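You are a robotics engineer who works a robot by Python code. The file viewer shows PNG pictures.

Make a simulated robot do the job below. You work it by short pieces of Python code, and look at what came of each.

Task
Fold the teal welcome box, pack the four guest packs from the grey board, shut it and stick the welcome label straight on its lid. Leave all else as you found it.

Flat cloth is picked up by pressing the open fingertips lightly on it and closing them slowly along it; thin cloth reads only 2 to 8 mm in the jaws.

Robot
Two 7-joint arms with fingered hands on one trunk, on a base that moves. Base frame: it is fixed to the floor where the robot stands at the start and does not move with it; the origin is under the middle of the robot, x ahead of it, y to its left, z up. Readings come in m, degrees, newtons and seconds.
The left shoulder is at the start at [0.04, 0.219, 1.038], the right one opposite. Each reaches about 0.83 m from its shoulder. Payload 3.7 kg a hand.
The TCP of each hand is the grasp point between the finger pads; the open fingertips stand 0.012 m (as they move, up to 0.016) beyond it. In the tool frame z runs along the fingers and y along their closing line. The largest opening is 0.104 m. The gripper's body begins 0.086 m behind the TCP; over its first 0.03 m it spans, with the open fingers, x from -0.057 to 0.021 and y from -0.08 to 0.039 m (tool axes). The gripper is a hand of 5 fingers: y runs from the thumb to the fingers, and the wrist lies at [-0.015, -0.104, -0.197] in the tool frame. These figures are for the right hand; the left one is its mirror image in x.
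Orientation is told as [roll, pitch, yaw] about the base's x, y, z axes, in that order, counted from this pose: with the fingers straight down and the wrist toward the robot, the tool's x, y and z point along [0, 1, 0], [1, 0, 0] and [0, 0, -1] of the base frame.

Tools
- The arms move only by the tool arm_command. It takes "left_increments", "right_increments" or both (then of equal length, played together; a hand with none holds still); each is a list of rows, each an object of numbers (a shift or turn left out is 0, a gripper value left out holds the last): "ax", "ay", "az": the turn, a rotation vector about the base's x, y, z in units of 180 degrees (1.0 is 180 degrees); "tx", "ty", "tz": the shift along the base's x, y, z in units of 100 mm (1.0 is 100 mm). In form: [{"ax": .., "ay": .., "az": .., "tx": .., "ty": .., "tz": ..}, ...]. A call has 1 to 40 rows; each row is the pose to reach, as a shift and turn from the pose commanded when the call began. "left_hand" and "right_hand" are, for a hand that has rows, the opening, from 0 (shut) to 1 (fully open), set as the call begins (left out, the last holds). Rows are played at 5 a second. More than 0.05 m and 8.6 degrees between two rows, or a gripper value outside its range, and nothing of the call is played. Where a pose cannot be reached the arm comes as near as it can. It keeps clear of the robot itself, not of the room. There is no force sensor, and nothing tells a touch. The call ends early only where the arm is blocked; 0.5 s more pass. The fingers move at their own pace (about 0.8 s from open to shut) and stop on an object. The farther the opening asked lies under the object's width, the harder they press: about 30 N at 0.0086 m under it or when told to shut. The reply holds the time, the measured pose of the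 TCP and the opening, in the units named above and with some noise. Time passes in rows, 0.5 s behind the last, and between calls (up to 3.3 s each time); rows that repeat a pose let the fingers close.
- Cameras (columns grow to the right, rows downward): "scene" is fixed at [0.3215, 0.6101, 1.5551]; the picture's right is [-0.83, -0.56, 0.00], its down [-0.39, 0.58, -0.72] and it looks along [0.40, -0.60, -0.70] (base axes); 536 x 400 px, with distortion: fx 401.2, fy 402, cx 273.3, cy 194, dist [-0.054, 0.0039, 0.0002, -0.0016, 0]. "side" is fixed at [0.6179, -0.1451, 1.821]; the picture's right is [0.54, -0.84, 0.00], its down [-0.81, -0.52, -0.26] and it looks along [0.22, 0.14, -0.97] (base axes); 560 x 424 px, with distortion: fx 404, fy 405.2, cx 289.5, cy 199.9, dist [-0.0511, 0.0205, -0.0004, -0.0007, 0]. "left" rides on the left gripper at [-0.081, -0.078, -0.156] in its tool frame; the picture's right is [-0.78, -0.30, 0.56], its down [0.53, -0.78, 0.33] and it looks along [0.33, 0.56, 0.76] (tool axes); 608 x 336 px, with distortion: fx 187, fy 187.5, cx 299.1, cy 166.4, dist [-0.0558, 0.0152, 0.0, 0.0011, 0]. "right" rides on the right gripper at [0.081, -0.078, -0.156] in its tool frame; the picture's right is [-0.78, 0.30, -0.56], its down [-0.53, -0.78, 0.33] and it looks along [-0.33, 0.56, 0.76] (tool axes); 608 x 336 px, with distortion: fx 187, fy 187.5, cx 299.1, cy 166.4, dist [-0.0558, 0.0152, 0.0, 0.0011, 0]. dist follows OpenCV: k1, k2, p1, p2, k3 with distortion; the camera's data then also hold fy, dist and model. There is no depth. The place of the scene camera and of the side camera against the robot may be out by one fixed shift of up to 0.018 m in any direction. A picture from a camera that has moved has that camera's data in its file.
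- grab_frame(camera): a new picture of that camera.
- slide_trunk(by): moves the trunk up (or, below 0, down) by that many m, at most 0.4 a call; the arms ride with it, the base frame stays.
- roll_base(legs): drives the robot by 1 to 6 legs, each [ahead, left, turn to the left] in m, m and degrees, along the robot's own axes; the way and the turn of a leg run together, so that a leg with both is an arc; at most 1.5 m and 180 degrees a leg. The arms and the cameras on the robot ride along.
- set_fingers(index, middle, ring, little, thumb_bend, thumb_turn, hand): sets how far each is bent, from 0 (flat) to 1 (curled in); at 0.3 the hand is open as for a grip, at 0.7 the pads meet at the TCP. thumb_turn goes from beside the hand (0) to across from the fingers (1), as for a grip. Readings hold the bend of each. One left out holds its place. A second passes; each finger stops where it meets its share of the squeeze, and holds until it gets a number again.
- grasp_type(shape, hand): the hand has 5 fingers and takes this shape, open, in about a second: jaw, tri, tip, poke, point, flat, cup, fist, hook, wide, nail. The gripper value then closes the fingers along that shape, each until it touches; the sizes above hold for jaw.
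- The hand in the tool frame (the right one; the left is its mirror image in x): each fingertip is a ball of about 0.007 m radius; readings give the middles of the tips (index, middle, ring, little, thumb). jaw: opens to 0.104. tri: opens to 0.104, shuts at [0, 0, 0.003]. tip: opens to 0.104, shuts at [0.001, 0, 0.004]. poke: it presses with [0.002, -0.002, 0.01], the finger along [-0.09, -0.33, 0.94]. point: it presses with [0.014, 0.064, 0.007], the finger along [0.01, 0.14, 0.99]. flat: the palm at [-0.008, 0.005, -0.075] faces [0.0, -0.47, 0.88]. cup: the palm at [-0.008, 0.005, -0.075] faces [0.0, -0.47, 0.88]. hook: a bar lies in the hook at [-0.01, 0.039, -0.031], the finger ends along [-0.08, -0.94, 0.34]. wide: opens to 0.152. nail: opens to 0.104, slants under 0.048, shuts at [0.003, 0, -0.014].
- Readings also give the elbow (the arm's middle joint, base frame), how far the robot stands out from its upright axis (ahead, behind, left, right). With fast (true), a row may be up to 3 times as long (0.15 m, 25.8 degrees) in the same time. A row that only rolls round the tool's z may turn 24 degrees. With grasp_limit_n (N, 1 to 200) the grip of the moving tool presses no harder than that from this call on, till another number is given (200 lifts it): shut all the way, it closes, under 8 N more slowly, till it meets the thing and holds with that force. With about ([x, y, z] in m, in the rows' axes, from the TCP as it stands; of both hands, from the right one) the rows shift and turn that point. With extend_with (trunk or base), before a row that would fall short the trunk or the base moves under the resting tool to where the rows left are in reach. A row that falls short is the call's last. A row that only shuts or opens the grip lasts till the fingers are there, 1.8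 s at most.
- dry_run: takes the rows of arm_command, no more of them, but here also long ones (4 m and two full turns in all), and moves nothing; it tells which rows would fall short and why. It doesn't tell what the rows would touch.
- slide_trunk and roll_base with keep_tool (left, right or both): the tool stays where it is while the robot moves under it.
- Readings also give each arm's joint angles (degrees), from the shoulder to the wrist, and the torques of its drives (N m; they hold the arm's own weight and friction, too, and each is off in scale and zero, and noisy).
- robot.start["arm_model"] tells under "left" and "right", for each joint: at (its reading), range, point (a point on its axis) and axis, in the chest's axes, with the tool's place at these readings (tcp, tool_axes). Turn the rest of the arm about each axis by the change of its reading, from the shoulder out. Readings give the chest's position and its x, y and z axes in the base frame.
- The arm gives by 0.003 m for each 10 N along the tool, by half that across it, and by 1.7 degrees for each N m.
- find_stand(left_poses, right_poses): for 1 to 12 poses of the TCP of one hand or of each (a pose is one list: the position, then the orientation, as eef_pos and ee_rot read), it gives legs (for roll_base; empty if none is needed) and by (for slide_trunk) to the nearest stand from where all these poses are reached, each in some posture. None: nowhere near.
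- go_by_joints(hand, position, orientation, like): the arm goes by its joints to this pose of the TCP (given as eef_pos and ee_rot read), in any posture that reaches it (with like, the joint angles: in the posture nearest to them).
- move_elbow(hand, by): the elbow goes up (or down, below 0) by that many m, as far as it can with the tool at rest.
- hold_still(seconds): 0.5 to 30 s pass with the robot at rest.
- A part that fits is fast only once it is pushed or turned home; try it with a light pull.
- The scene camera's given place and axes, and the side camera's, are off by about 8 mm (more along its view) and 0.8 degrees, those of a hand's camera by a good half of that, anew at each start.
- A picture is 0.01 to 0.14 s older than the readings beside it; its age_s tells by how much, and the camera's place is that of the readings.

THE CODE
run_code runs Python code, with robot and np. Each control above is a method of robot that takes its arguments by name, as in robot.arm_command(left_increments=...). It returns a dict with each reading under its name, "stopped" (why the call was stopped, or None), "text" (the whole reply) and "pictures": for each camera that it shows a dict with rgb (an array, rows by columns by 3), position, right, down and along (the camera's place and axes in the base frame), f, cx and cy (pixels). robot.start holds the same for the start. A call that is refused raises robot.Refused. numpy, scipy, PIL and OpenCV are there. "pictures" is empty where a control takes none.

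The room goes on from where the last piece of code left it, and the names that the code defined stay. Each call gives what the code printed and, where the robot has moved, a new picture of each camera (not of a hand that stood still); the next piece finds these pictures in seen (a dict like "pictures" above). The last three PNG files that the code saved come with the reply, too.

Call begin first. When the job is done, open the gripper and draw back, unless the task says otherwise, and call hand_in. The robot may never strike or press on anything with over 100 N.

Request:
begin()

```text
The code runs in /workdir/runs/start0.
time: 0.0
left_eef_pos: [0.4794, 0.0938, 0.9612]
left_ee_rot: [0.1, 0.1, 0.1]
left_opening: 0.1037
left_shape: jaw
left_bend: [0.3, 0.3, 0.3, 0.3, 0.3, 0.97]
left_fingertips: [[-0.0063, 0.0574, 0.003], [0.011, 0.059, 0.0038], [0.0271, 0.0595, -0.0004], [0.0423, 0.0571, -0.0184], [-0.0006, -0.0582, 0.0018]]
left_joint angles: [77.0, 25.5, -49.4, 113.0, 50.9, -115.2, 61.9]
left_joint torques: [12.32, 1.5, 4.08, 1.71, -0.59, 0.6, -0.06]
left_elbow: [0.3283, 0.3413, 0.9843]
right_eef_pos: [0.3881, -0.3251, 1.0241]
right_ee_rot: [0.1, 0.2, 0.0]
right_opening: 0.1037
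right_shape: jaw
right_bend: [0.3, 0.3, 0.3, 0.3, 0.3, 0.97]
right_fingertips: [[0.0056, 0.0585, 0.0034], [-0.0112, 0.059, 0.0042], [-0.028, 0.0596, 0.0003], [-0.0424, 0.0573, -0.0188], [-0.0007, -0.0583, 0.0016]]
right_joint angles: [6.6, 115.9, 18.4, 122.7, 101.9, -66.3, 41.1]
right_joint torques: [5.67, 12.18, 5.61, -4.3, -0.5, 0.52, -0.15]
right_elbow: [0.0413, -0.5017, 1.1815]
trunk travel left (down, up): [-0.275, 0.196]
robot x, y, heading: [0.0038, -0.0007, -0.0]
stands out: [0.554, 0.409, 0.415, 0.582]
chest position: [0.0022, -0.0012, 1.0361]
chest axes: [[1.0, 0.0, -0.0009], [0.0, 1.0, 0.0011], [0.0009, -0.0011, 1.0]]
at 0 s; pictures: scene, right, left, side
```

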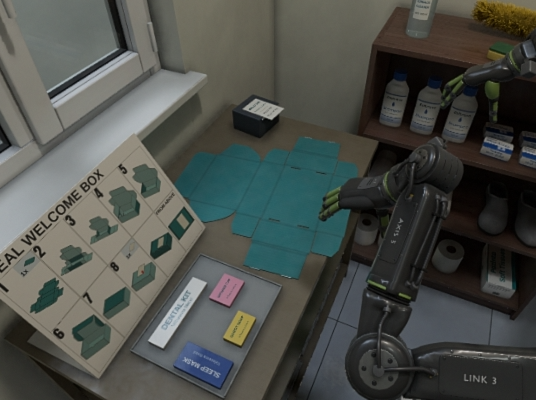

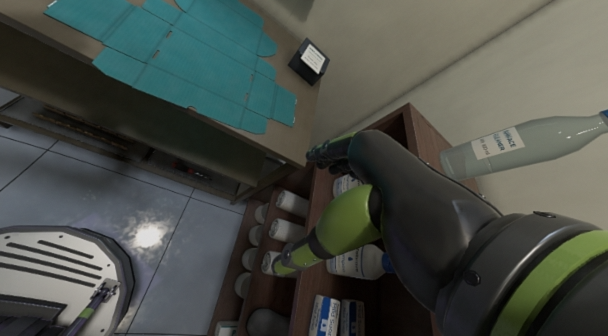

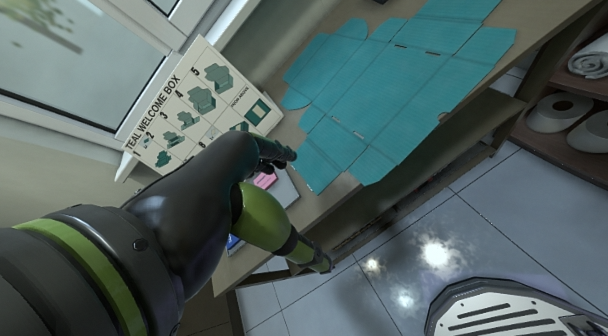

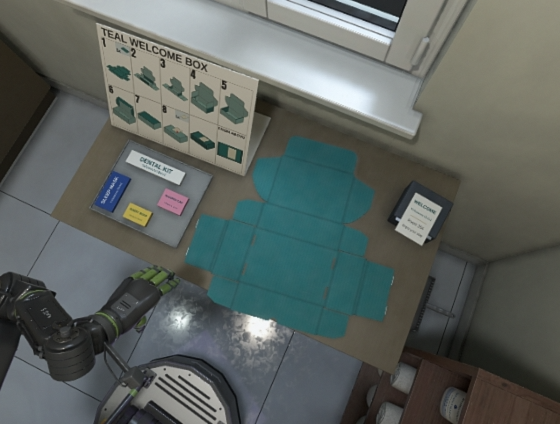

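```python
import numpy as np, cv2, json
from PIL import Image
print(robot.start.keys())
for k,v in robot.start['pictures'].items():
    print(k, {a:(b if a!='rgb' else b.shape) for a,b in v.items()})
print(robot.start['arm_model'])
def up(p, box=None, s=3, name='a.png'):
    im = p['rgb'] if isinstance(p,dict) else p
    if box: im = im[box[1]:box[3], box[0]:box[2]]
    im = cv2.resize(np.ascontiguousarray(im), None, fx=s, fy=s, interpolation=cv2.INTER_CUBIC)
    Image.fromarray(im).save(name)
P0=robot.start['pictures']
up(P0['side'],(80,10,280,190),6,'a.png')
up(P0['scene'],(0,120,220,390),5,'b.png')
up(P0['side'],(170,120,470,360),4,'c.png')
```

```text
dict_keys(['stopped', 'text', 'time', 'left_eef_pos', 'left_ee_rot', 'left_opening', 'left_shape', 'left_bend', 'left_fingertips', 'left_joint angles', 'left_joint torques', 'left_elbow', 'right_eef_pos', 'right_ee_rot', 'right_opening', 'right_shape', 'right_bend', 'right_fingertips', 'right_joint angles', 'right_joint torques', 'right_elbow', 'trunk travel left (down, up)', 'robot x, y, heading', 'stands out', 'chest position', 'chest axes', 'pictures', 'arm_model'])
scene {'position': array([0.3215, 0.6101, 1.5551]), 'right': array([-0.8312, -0.556 ,  0.    ]), 'down': array([-0.3874,  0.5791, -0.7173]), 'along': array([ 0.3988, -0.5962, -0.6967]), 'f': 401.2, 'cx': 273.3, 'cy': 194.0, 'fy': 402.0, 'dist': array([-0.054 ,  0.0039,  0.0002, -0.0016,  0.    ]), 'model': 'radial', 'age_s': 0.127, 'rgb': (400, 536, 3)}
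right {'position': array([ 0.3115, -0.2437,  1.1788]), 'right': array([ 0.297 , -0.7764,  0.556 ]), 'down': array([-0.7757, -0.5356, -0.3338]), 'along': array([ 0.5569, -0.3322, -0.7612]), 'f': 187.0, 'cx': 299.1, 'cy': 166.4, 'fy': 187.5, 'dist': array([-0.0558,  0.0152,  0.    ,  0.0011,  0.    ]), 'model': 'radial', 'age_s': 0.053, 'rgb': (336, 608, 3)}
left {'position': array([0.3997, 0.0134, 1.1181]), 'right': array([-0.2965, -0.7758, -0.557 ]), 'down': array([-0.7767,  0.5353, -0.332 ]), 'along': array([ 0.5557,  0.3342, -0.7613]), 'f': 187.0, 'cx': 299.1, 'cy': 166.4, 'fy': 187.5, 'dist': array([-0.0558,  0.0152,  0.    ,  0.0011,  0.    ]), 'model': 'radial', 'age_s': 0.044, 'rgb': (336, 608, 3)}
side {'position': array([ 0.6179, -0.1451,  1.821 ]), 'right': array([ 0.5422, -0.8403,  0.    ]), 'down': array([-0.8113, -0.5235, -0.2604]), 'along': array([ 0.2188,  0.1412, -0.9655]), 'f': 404.0, 'cx': 289.5, 'cy': 199.9, 'fy': 405.2, 'dist': array([-0.0511,  0.0205, -0.0004, -0.0007,  0.    ]), 'model': 'radial', 'age_s': 0.102, 'rgb': (424, 560, 3)}
{'left': {'at': [76.99, 25.52, -49.36, 113.02, 50.92, -115.17, 61.94], 'range': [[-66.0, 170.0], [-23.0, 147.0], [-147.0, 147.0], [2.0, 144.0], [-164.0, 164.0], [-115.0, 115.0], [-172.0, 172.0]], 'point': [[0.0391, 0.1518, 0.0005], [0.0391, 0.2203, 0.0004], [0.1228, 0.2613, -0.0189], [0.3274, 0.3432, -0.0527], [0.355, 0.271, 0.0039], [0.3717, 0.1121, 0.1227], [0.4048, 0.112, 0.0788]], 'axis': [[0.0, -1.0, 0.0011], [0.2242, 0.0011, 0.9745], [-0.8795, -0.4305, 0.2028], [0.1033, -0.5887, -0.8017], [-0.0836, 0.798, -0.5968], [-0.7043, -0.471, -0.5312], [-0.6025, 0.0008, 0.7981]], 'slides': [False, False, False, False, False, False, False], 'tcp': [0.4763, 0.0969, -0.0745], 'tool_axes': [[0.0, 1.0, -0.001], [1.0, 0.0001, 0.0008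], [0.0008, -0.001, -1.0]]}, 'right': {'at': [6.61, 115.9, 18.37, 122.74, 101.94, -66.31, 41.15], 'range': [[-66.0, 170.0], [-23.0, 147.0], [-147.0, 147.0], [2.0, 144.0], [-164.0, 164.0], [-115.0, 115.0], [-172.0, 172.0]], 'point': [[0.0391, -0.1495, 0.0008], [0.0391, -0.218, 0.0009], [0.0343, -0.3035, 0.0422], [0.0412, -0.5004, 0.1466], [0.1245, -0.4576, 0.167], [0.2823, -0.3377, 0.1858], [0.3154, -0.3377, 0.1419]], 'axis': [[0.0, -1.0, 0.0011], [-0.9933, -0.0001, -0.1159], [-0.0506, -0.8991, 0.4348], [-0.4121, 0.4154, 0.811], [0.7926, 0.6024, 0.0942], [0.5249, -0.7528, 0.3972], [0.6025, -0.001, -0.7981]], 'slides': [False, False, False, False, False, False, False], 'tcp': [0.3869, -0.3229, -0.0114], 'tool_axes': [[0.0004, 1.0, -0.001], [1.0, -0.0004, 0.0009], [0.0009, -0.001, -1.0]]}}
at 0 s; pictures: a.png, b.png, c.png
```

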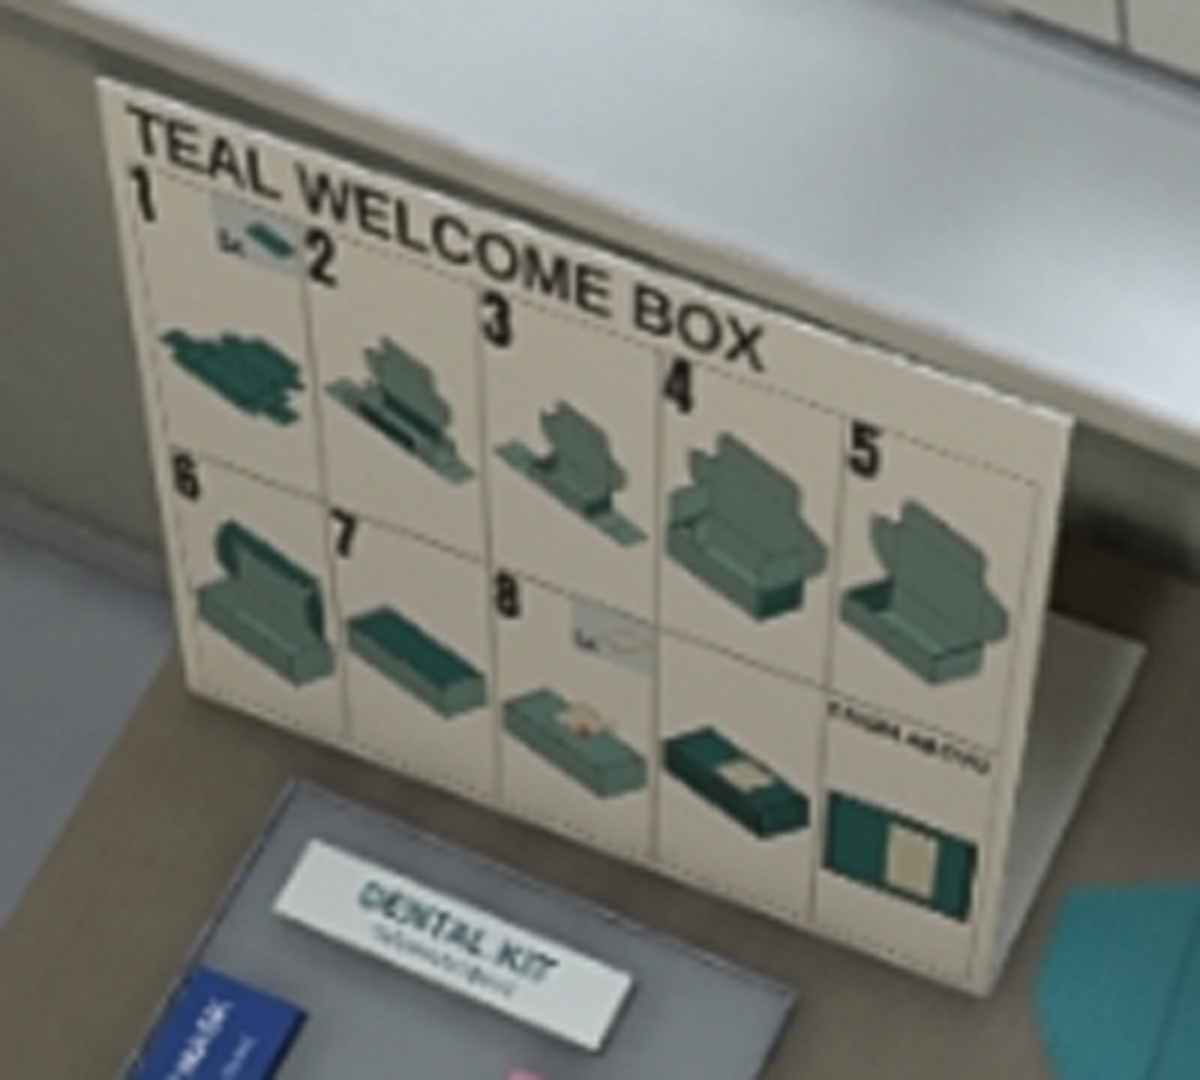

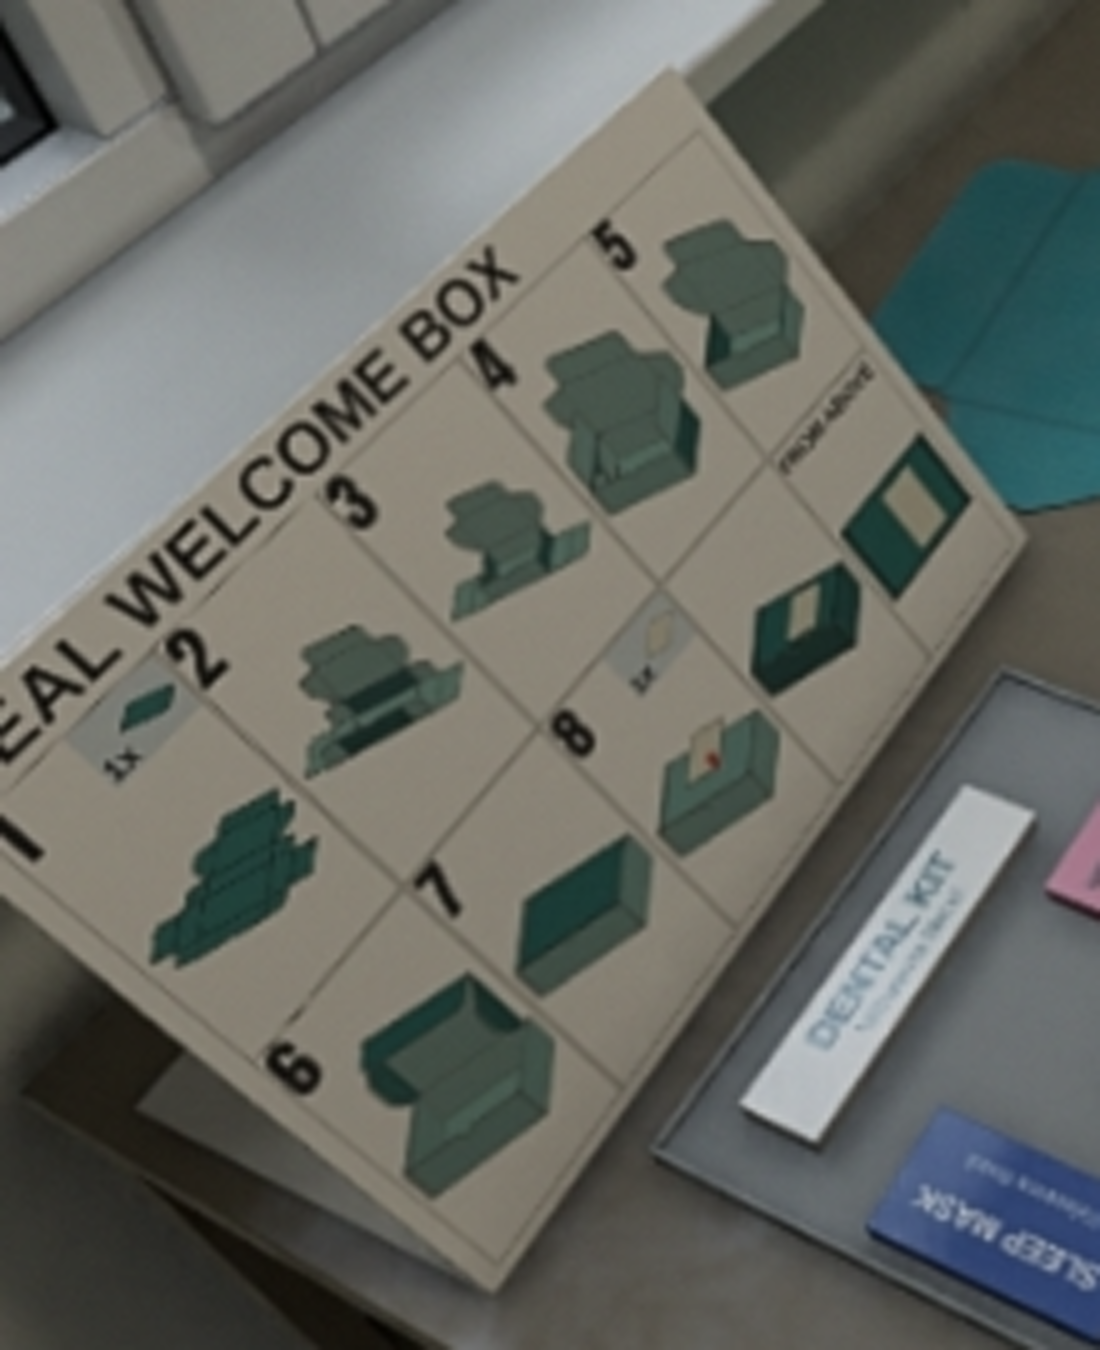

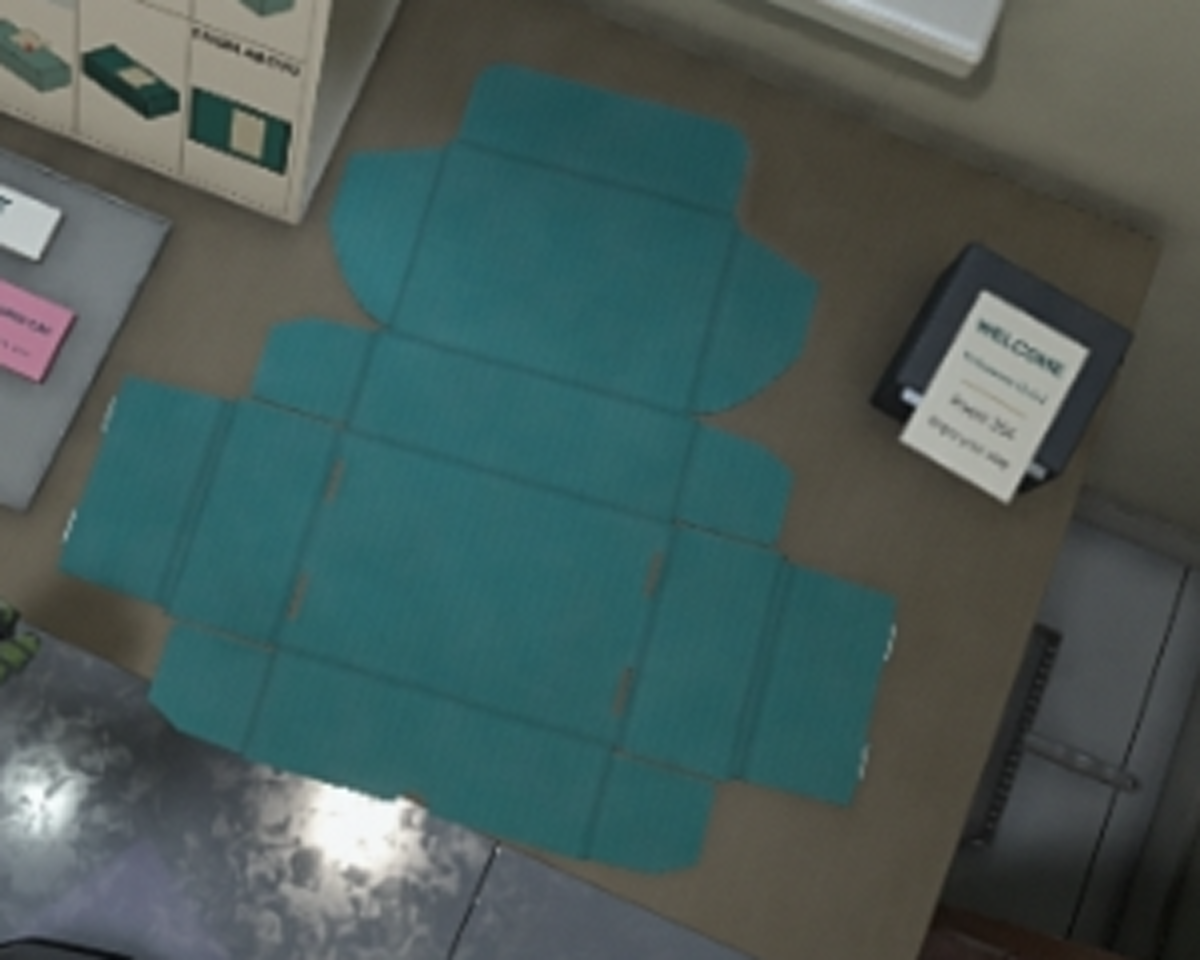

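```python
from scipy.spatial.transform import Rotation as Rot
from scipy.optimize import least_squares
def K(p): return np.array([[p['f'],0,p['cx']],[0,p['fy'],p['cy']],[0,0,1.]])
def Rc(p): return np.array([p['right'],p['down'],p['along']])
def proj(p,X):
    X=np.atleast_2d(np.array(X,float)); Xc=(X-p['position'])@Rc(p).T
    uv,_=cv2.projectPoints(Xc.reshape(-1,1,3),np.zeros(3),np.zeros(3),K(p),np.array(p['dist'],float))
    return uv.reshape(-1,2)
def ray(p,uv):
    n=cv2.undistortPointsIter(np.array(uv,float).reshape(-1,1,2),K(p),np.array(p['dist'],float),None,None,(cv2.TERM_CRITERIA_COUNT|cv2.TERM_CRITERIA_EPS,50,1e-9)).reshape(-1,2)
    d=np.c_[n,np.ones(len(n))]@Rc(p); return d/np.linalg.norm(d,axis=1)[:,None]
def onz(p,uv,z):
    d=ray(p,uv); t=(z-p['position'][2])/d[:,2]; return p['position']+d*t[:,None]
def tri(obs):
    A=np.zeros((3,3));b=np.zeros(3)
    for p,uv in obs:
        d=ray(p,uv)[0]; M=np.eye(3)-np.outer(d,d); A+=M;b+=M@p['position']
    X=np.linalg.solve(A,b)
    return X,[np.round(proj(p,X)[0]-uv,1) for p,uv in obs]
np.set_printoptions(precision=4,suppress=True,linewidth=160)
up(P0['scene'],(160,80,380,300),5,'a.png')
up(P0['left'],(260,0,530,210),4.5,'b.png')
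up(P0['right'],(30,0,340,150),4,'c.png')
```

```text
at 0 s; pictures: a.png, b.png, c.png
```

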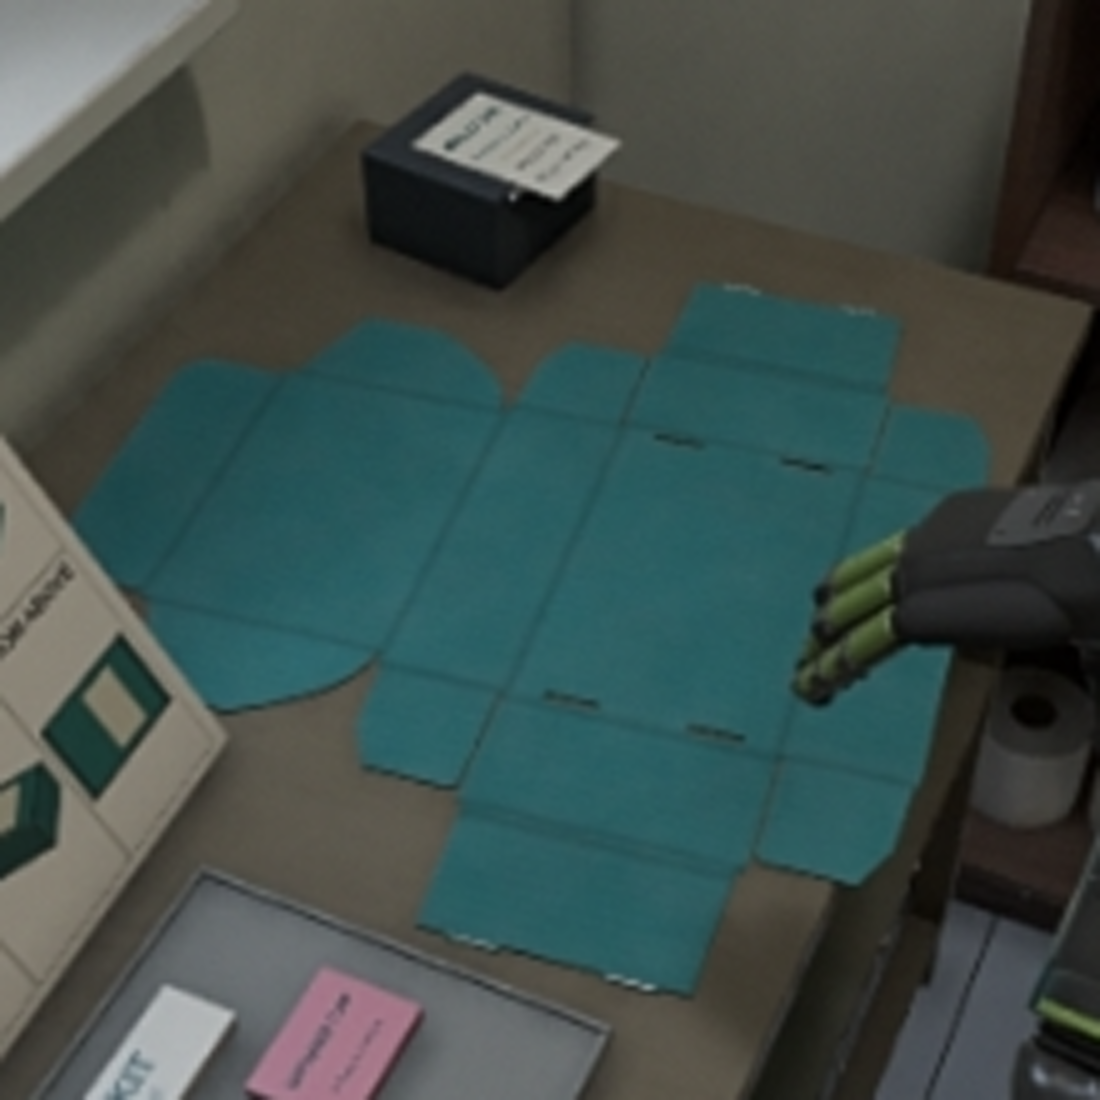

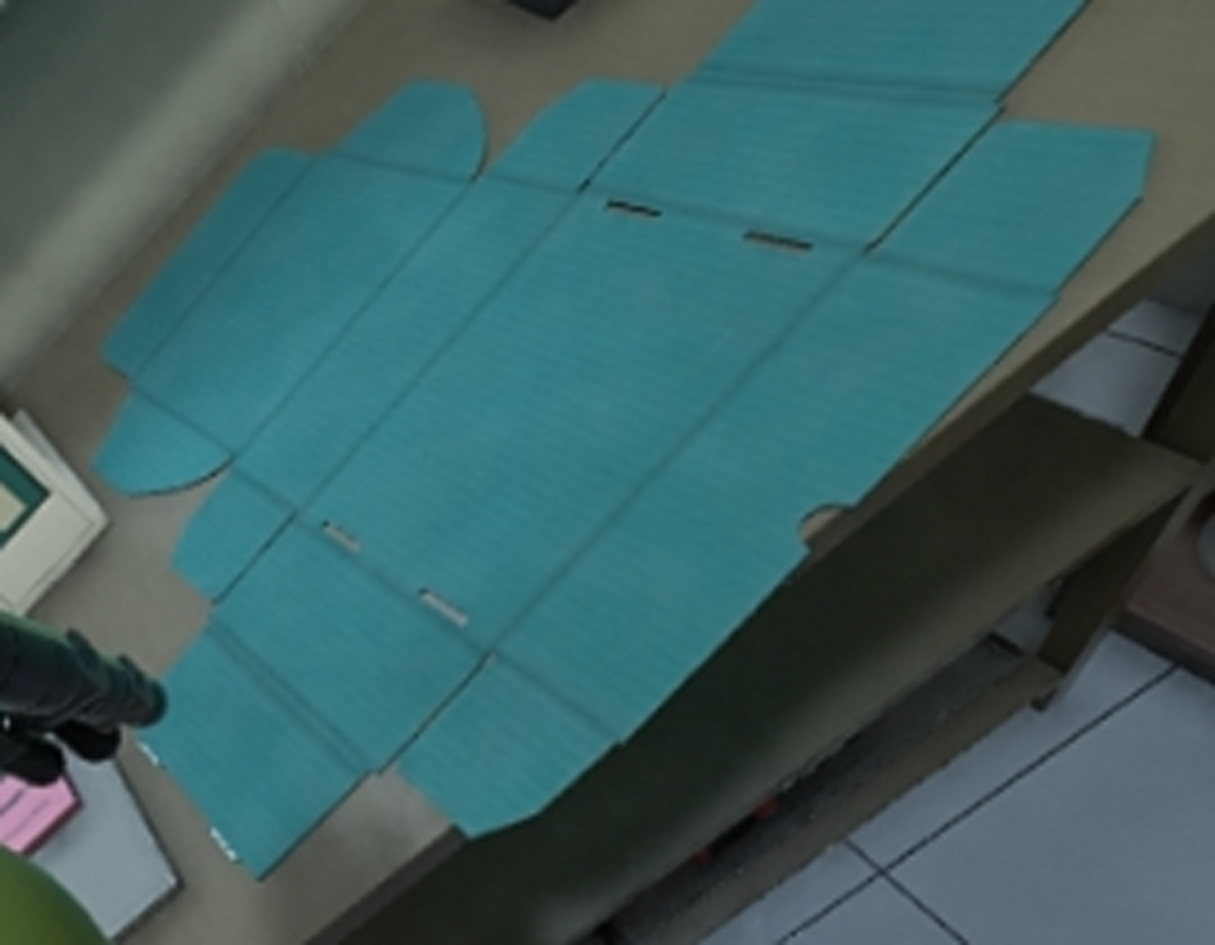

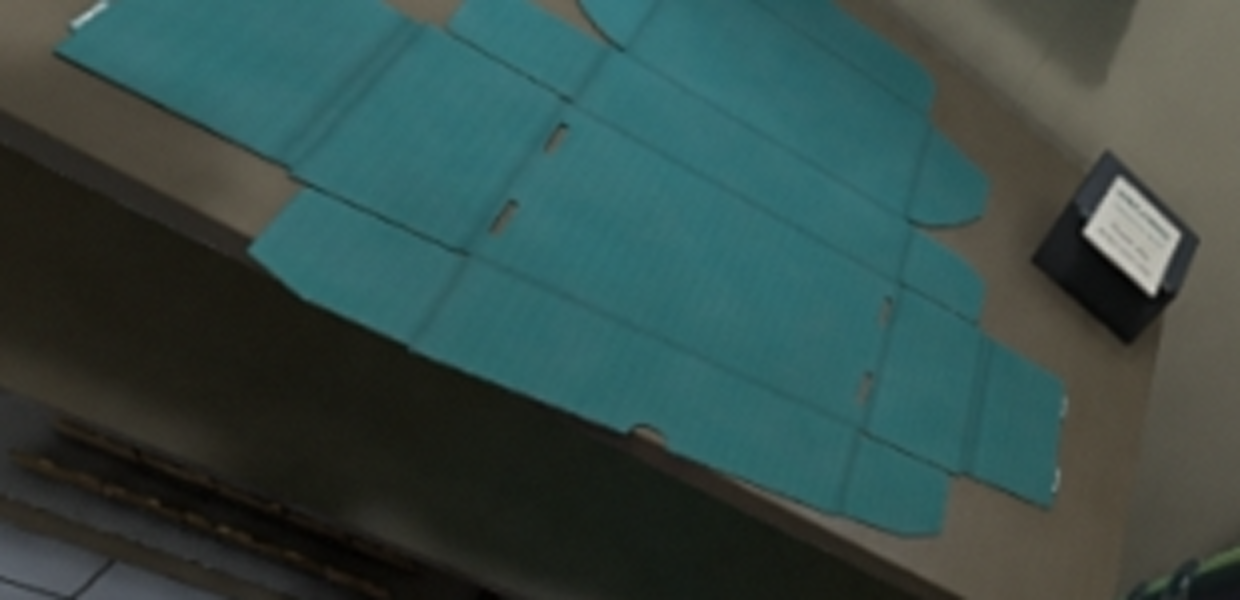

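```python
def U(uv,box,s): return np.array([box[0]+(uv[0]+.5)/s-.5, box[1]+(uv[1]+.5)/s-.5])
cv={'side':((170,120),4),'scene':((160,80),5),'left':((260,0),4.5),'right':((30,0),4)}
F={'BL':dict(side=(343,427),scene=(503,693),left=(297,513),right=(574,102)),
'BR':dict(side=(677,521),scene=(626,425),left=(586,188),right=(903,285)),
'FL':dict(side=(275,648),scene=(781,757),left=(492,652),right=(468,255)),
'FR':dict(side=(613,749),scene=(868,469),left=(866,252),right=(864,432)),
'HL':dict(side=(383,330),scene=(380,658),left=(233,458),right=(625,50)),
'HR':dict(side=(697,416),scene=(505,407),left=(476,179),right=(910,220)),
'TL':dict(side=(447,147),scene=(147,597),left=(131,385)),
'TR':dict(side=(738,222),scene=(285,372),left=(318,153),right=(932,118)),
'SLf':dict(side=(60,568),scene=(693,996),left=(261,879),right=(54,52)),
'SLb':dict(side=(127,377),scene=(418,925)),
'SRf':dict(side=(851,806),scene=(902,318),right=(1051,508)),
'SRb':dict(side=(896,596),scene=(697,285),right=(1064,380)),
}
for k,o in F.items():
    obs=[(P0[c],U(uv,*cv[c])) for c,uv in o.items()]
    X,e=tri(obs); print(k,X,e)
    if 'left' in o and 'right' in o: print('    hands',tri([(P0[c],U(o[c],*cv[c])) for c in('left','right')]))
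```

```text
BL [0.7426 0.0439 0.777 ] [array([-0.6,  0.9]), array([-0.4,  1.5]), array([-0.4, -2.6]), array([-0.1,  0.4])]
    hands (array([0.7443, 0.0467, 0.7721]), [array([-0.7, -1.2]), array([-0.8,  1.1])])
BR [ 0.8077 -0.1722  0.7754] [array([-1. ,  1.2]), array([-1.2,  2. ]), array([ 0.4, -3.9]), array([0.3, 0.5])]
    hands (array([ 0.8104, -0.1699,  0.7692]), [array([-0.7, -1.5]), array([-0.7,  1. ])])
FL [0.6001 0.0017 0.7776] [array([-1.2,  0.8]), array([-0.4,  1.5]), array([ 0.7, -2.9]), array([ 0.3, -0.2])]
    hands (array([0.6013, 0.0053, 0.7713]), [array([-0.4, -0.9]), array([-0.8,  0.6])])
FR [ 0.6646 -0.2129  0.778 ] [array([-0.6,  0.8]), array([-0.8,  2.7]), array([ 2.5, -5.4]), array([ 0.1, -0.3])]
    hands (array([ 0.67  , -0.2122,  0.7663]), [array([-0.6, -1.4]), array([-0.7,  0.8])])
HL [0.8125 0.0587 0.7765] [array([-0.5,  0.6]), array([-0.5,  1.2]), array([-0.2, -2.5]), array([-0.6,  0.6])]
    hands (array([0.8183, 0.0626, 0.7695]), [array([-0.8, -1.2]), array([-0.8,  1.2])])
HR [ 0.8756 -0.1451  0.7753] [array([-1.5,  0.3]), array([-0.7,  2.3]), array([ 0.3, -4.2]), array([0.6, 0.9])]
    hands (array([ 0.8781, -0.1413,  0.7692]), [array([-0.8, -1.6]), array([-0.8,  1.2])])
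TL [0.9455 0.0945 0.7749] [array([-0.5,  0.4]), array([-0.2,  2.1]), array([-0.1, -2.3])]
TR [ 1.0078 -0.0986  0.7764] [array([-1.5, -0.5]), array([-0.4,  1.8]), array([ 0.4, -3.5]), array([0.2, 0.9])]
    hands (array([ 1.0176, -0.0944,  0.768 ]), [array([-0.8, -1.3]), array([-0.7,  1.1])])
SLf [0.5645 0.1463 0.7764] [array([-1.3,  1.5]), array([-0.5,  0.9]), array([-0.4, -1.8]), array([1.9, 0.6])]
    hands (array([0.5611, 0.1463, 0.7777]), [array([-0.2, -0.6]), array([-0.9,  0.2])])
SLb [0.6941 0.1828 0.7775] [array([-0.1,  0.5]), array([-0.5, -0.1])]
SRf [ 0.714  -0.3542  0.7834] [array([-0.9,  0.9]), array([-0.6,  1.2]), array([ 1.9, -0.5])]
SRb [ 0.8426 -0.3153  0.7817] [array([-0.7,  0.8]), array([-0.6,  0.8]), array([ 1.3, -0.3])]
at 0 s; pictures: none, as the robot has not moved
```

```python
zt=0.774
def topview(p,x0,x1,y0,y1,z,res=0.001,name=None,grid=0.05,fr=None):
    xs=np.arange(x1,x0,-res); ys=np.arange(y1,y0,-res)
    Y,X=np.meshgrid(ys,xs); Pp=np.c_[X.ravel(),Y.ravel(),np.full(X.size,z)]
    if fr is not None: Pp=fr(Pp)
    Xc=(Pp-p['position'])@Rc(p).T
    a=Xc[:,0]/Xc[:,2]; b=Xc[:,1]/Xc[:,2]; r2=a*a+b*b; k1,k2,p1,p2,k3=p['dist']
    rad=1+k1*r2+k2*r2*r2
    u=p['f']*(a*rad+2*p1*a*b+p2*(r2+2*a*a))+p['cx']; v=p['fy']*(b*rad+p1*(r2+2*b*b)+2*p2*a*b)+p['cy']
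    u[Xc[:,2]<0.01]=-10
    im=cv2.remap(np.ascontiguousarray(p['rgb']),u.reshape(X.shape).astype(np.float32),v.reshape(X.shape).astype(np.float32),cv2.INTER_CUBIC)
    if grid:
        for gx in np.arange(np.ceil(x0/grid)*grid,x1,grid):
            r=int(round((x1-gx)/res)); 
            if r<im.shape[0]: im[r,::4]=(255,255,0); cv2.putText(im,'%.2f'%gx,(0,r-2),0,0.4,(255,255,0),1)
        for gy in np.arange(np.ceil(y0/grid)*grid,y1,grid):
            c=int(round((y1-gy)/res))
            if c<im.shape[1]: im[::4,c]=(255,255,0); cv2.putText(im,'%.2f'%gy,(c+2,12),0,0.4,(255,255,0),1)
    if name: Image.fromarray(im).save(name)
    return im
topview(P0['side'],0.2,1.25,-0.7,0.7,zt,0.001,'a.png',0.1)
topview(P0['scene'],0.2,1.25,-0.7,0.7,zt,0.001,'b.png',0.1);
```

```text
at 0 s; pictures: a.png, b.png
```

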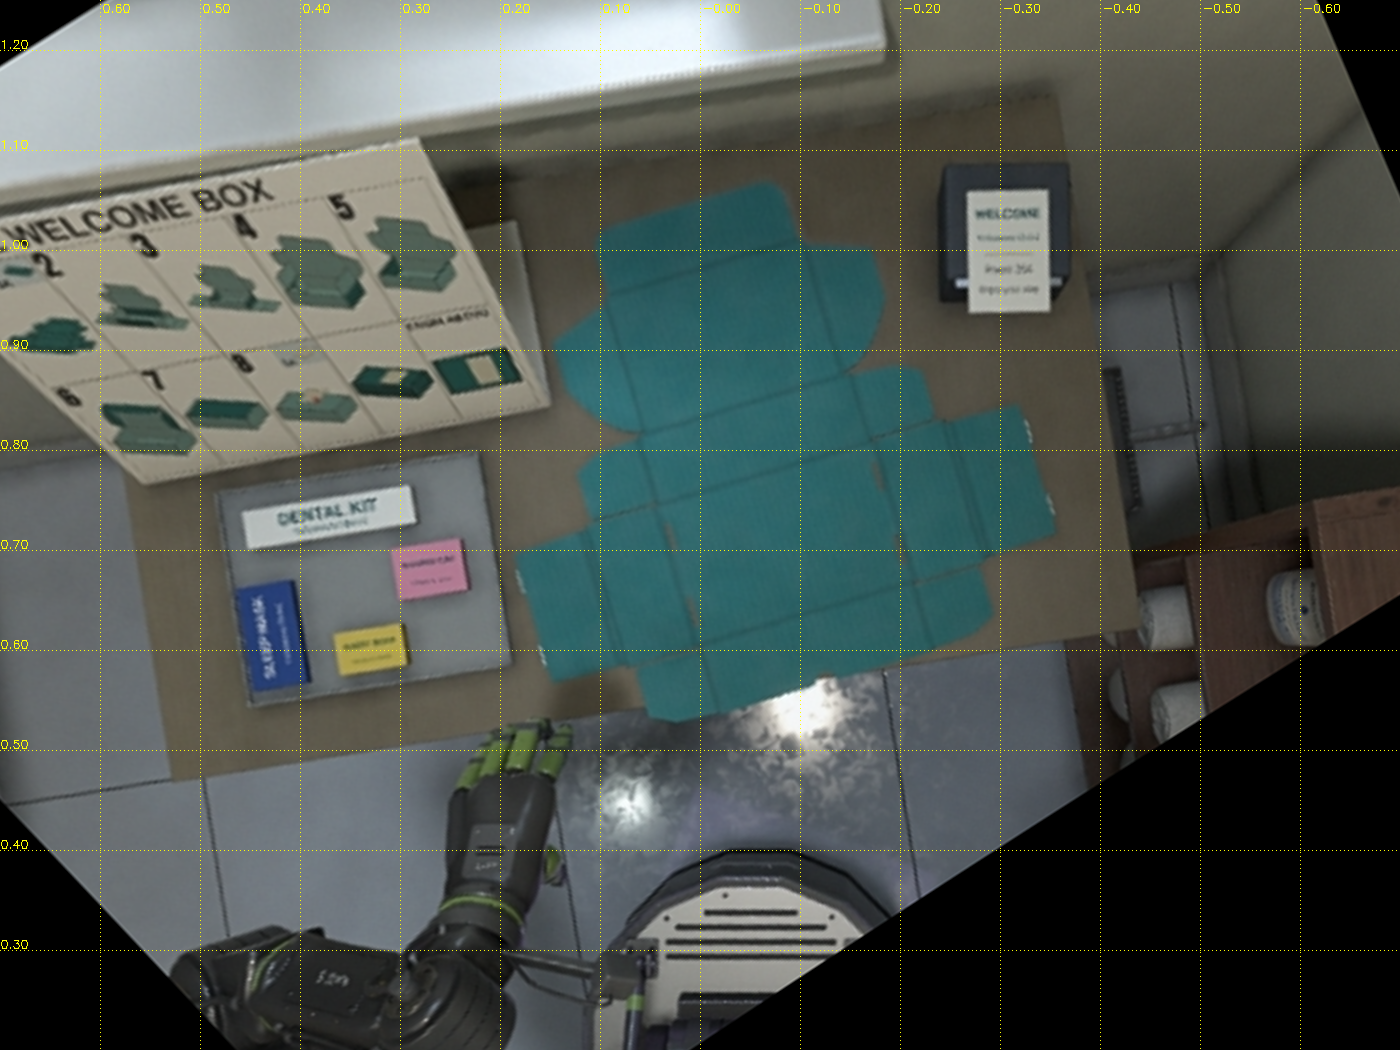

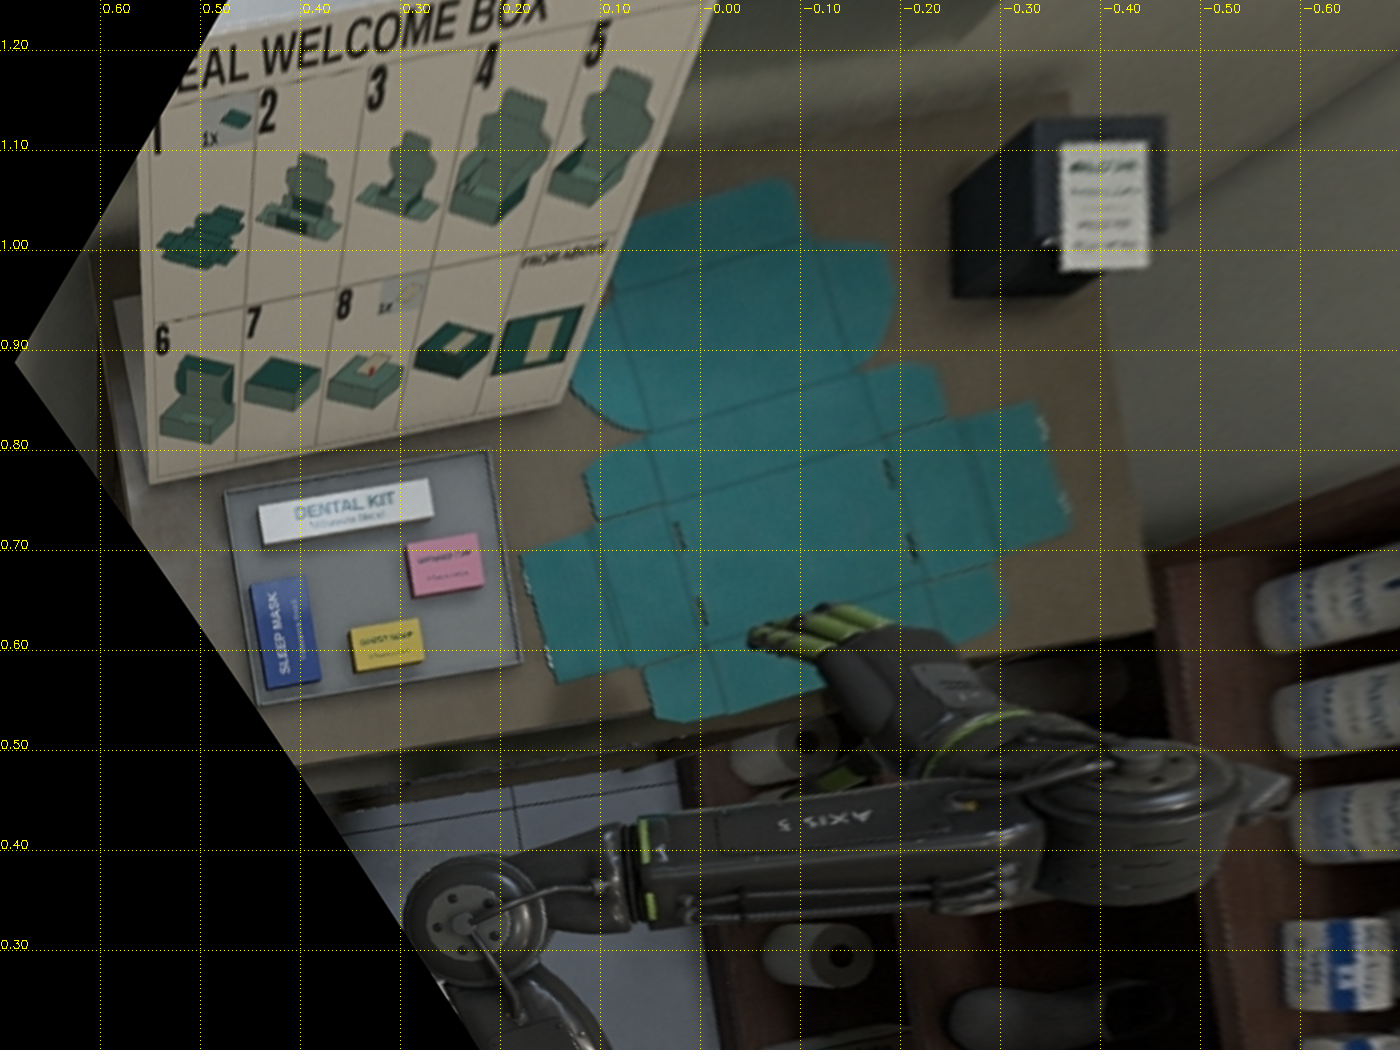

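```python
up(P0['scene'],(340,0,536,330),3.5,'a.png')
up(P0['right'],(200,60,608,336),3,'b.png')
up(P0['side'],(300,60,560,424),3,'c.png')
```

```text
at 0 s; pictures: a.png, b.png, c.png
```

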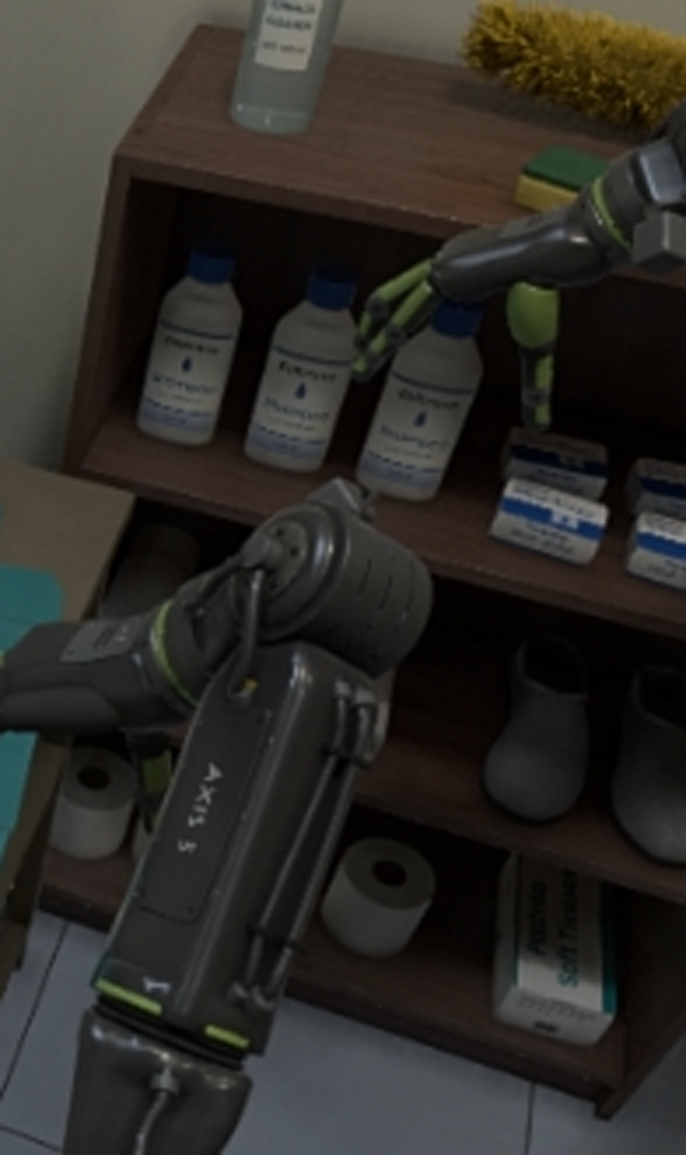

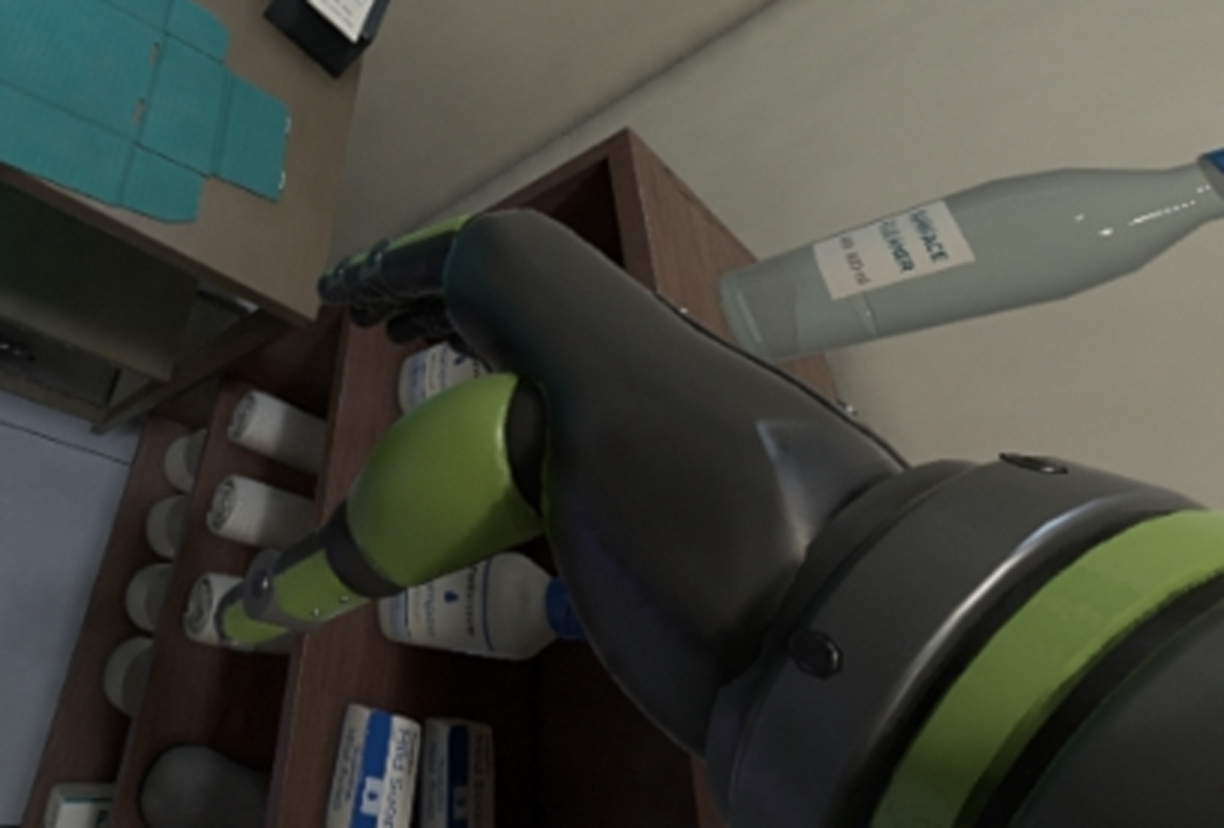

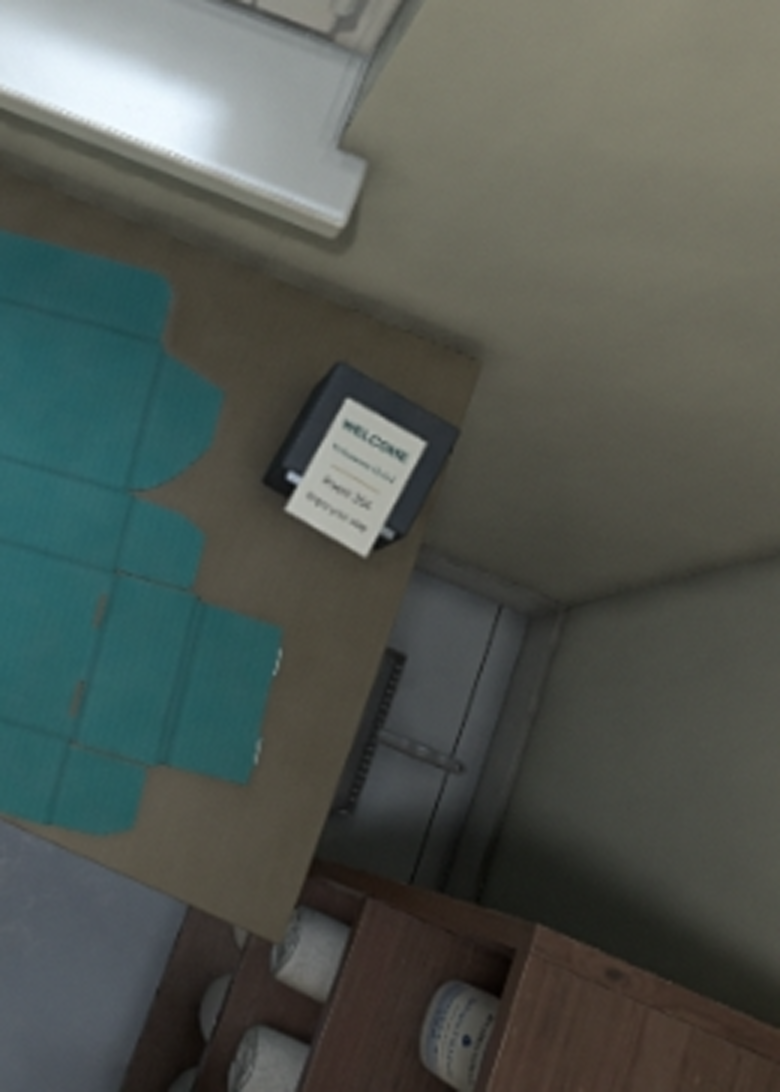

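```python
sc=lambda uv:(P0['scene'],U(uv,(340,0),3.5)); rt=lambda uv:(P0['right'],U(uv,(200,60),3)); sd=lambda uv:(P0['side'],U(uv,(300,60),3))
print('shelf top corner',tri([sc((114,153)),rt((627,127)),sd((537,924))]))
print('bottle base',tri([sc((273,112)),rt((752,318))]))
print('table FR corner',tri([sc((133,496)),rt((315,320)),sd((279,943))]))
print('shelf bottom near', onz(P0['scene'],U((603,1120),(340,0),3.5),0), onz(P0['scene'],U((45,915),(340,0),3.5),0))
s5=lambda uv:(P0['scene'],U(uv,(160,80),5))
print('sill corner',tri([(P0['scene'],(207,76)),sd((343,225))]))
print('poster top right',tri([(P0['scene'],U((672,68),(0,120),5)),(P0['side'],U((1072,414),(80,10),6))]))
print('poster bot right',tri([(P0['scene'],U((1027,540),(0,120),5)),(P0['side'],U((988,996),(80,10),6))]))
for a,b in [((413,143),(346,398)),((480,92),(427,441)),((622,143),(367,556)),((556,200),(285,509))]:
    print('label',tri([s5(a),sd(b)]))
AM=robot.start['arm_model']
R0=np.array([[0,1,0],[1,0,0],[0,0,-1.]]).T
def rpy2R(r): return Rot.from_euler('xyz',r,degrees=True).as_matrix()@R0
def R2rpy(R): return Rot.from_matrix(R@R0.T).as_euler('xyz',degrees=True)
def fk(hand,q,st):
    m=AM[hand]; R=np.eye(3); t=np.zeros(3); pts=[]; axs=[]
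    for i in range(7):
        p=R@np.array(m['point'][i])+t; a=R@np.array(m['axis'][i]); a/=np.linalg.norm(a)
        Ri=Rot.from_rotvec(a*np.radians(q[i]-m['at'][i])).as_matrix()
        R=Ri@R; t=Ri@(t-p)+p; pts.append(p); axs.append(a)
    C=np.array(st['chest axes']).T; c=np.array(st['chest position'])
    tcp=C@(R@np.array(m['tcp'])+t)+c; Rt=C@R@np.array(m['tool_axes']).T
    return tcp,Rt,np.array(pts)@C.T+c,np.array(axs)@C.T
S=robot.start
for h in('left','right'):
    t,R,p,a=fk(h,S[h+'_joint angles'],S); print(t,R2rpy(R)); print(p); print((p-t)@R); print(a@R)
```

```text
shelf top corner (array([ 0.7119, -0.4867,  1.0605]), [array([-1. ,  2.1]), array([ 2.7, -1.2]), array([0.4, 1.4])])
bottle base (array([ 0.6247, -0.6261,  1.0694]), [array([-1. ,  2.2]), array([ 4., -0.])])
table FR corner (array([ 0.6207, -0.4388,  0.7782]), [array([-0.6,  1. ]), array([ 1.5, -0.5]), array([-0.7,  1.1])])
shelf bottom near [[-0.0714 -0.649   0.    ]] [[ 0.6433 -0.5502  0.    ]]
sill corner (array([ 1.083 , -0.177 ,  0.9897]), [array([-0.5, -0.2]), array([-0.1,  0.7])])
poster top right (array([0.9883, 0.1757, 1.0344]), [array([-1.2, -0.5]), array([0. , 1.2])])
poster bot right (array([0.8432, 0.1465, 0.7801]), [array([-0.5, -0.2]), array([-0.1,  0.5])])
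label (array([ 1.0213, -0.2568,  0.8595]), [array([-0.1, -0. ]), array([-0. ,  0.1])])
label (array([ 1.024 , -0.3315,  0.8593]), [array([-0.5, -0.2]), array([-0.1,  0.7])])
label (array([ 0.9139, -0.3347,  0.8567]), [array([-0.5, -0.1]), array([-0.1,  0.7])])
label (array([ 0.9132, -0.2598,  0.8547]), [array([-0.2, -0.1]), array([-0. ,  0.2])])
[0.4784 0.0958 0.9611] [ 0.0813  0.0229 -0.0128]
[[0.0413 0.1506 1.0367]
 [0.0413 0.2191 1.0367]
 [0.125  0.2601 1.0174]
 [0.3296 0.3419 0.9835]
 [0.3573 0.2697 1.04  ]
 [0.3741 0.1106 1.1585]
 [0.4071 0.1106 1.1145]]
[[ 0.0548 -0.4372 -0.0754]
 [ 0.1233 -0.4372 -0.0752]
 [ 0.1643 -0.3535 -0.0559]
 [ 0.2461 -0.1489 -0.022 ]
 [ 0.1739 -0.1212 -0.0785]
 [ 0.015  -0.1044 -0.1973]
 [ 0.0149 -0.0714 -0.1534]]
[[-1.      0.0002 -0.0014]
 [ 0.0015  0.2245 -0.9745]
 [-0.4304 -0.8795 -0.2033]
 [-0.5886  0.1026  0.8019]
 [ 0.7981 -0.0841  0.5966]
 [-0.4711 -0.7045  0.5309]
 [ 0.     -0.6019 -0.7986]]
[ 0.3894 -0.3243  1.0243] [-0.0359 -0.0652 -0.0023]
[[ 0.0413 -0.1507  1.0367]
 [ 0.0413 -0.2192  1.0367]
 [ 0.0365 -0.3047  1.0779]
 [ 0.0436 -0.5018  1.1821]
 [ 0.1269 -0.459   1.2026]
 [ 0.2847 -0.3392  1.2215]
 [ 0.3178 -0.3392  1.1776]]
[[ 0.1736 -0.3481 -0.0129]
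 [ 0.1051 -0.3481 -0.0129]
 [ 0.0195 -0.3528 -0.0541]
 [-0.1776 -0.3456 -0.1581]
 [-0.1349 -0.2623 -0.1785]
 [-0.015  -0.1044 -0.1973]
 [-0.015  -0.0714 -0.1533]]
[[-1.      0.      0.0006]
 [ 0.0001 -0.9935  0.1137]
 [-0.8999 -0.0496 -0.4334]
 [ 0.4139 -0.4108 -0.8124]
 [ 0.602   0.7929 -0.0942]
 [-0.7536  0.525  -0.3956]
 [ 0.      0.6018  0.7987]]
at 0 s; pictures: none, as the robot has not moved
```

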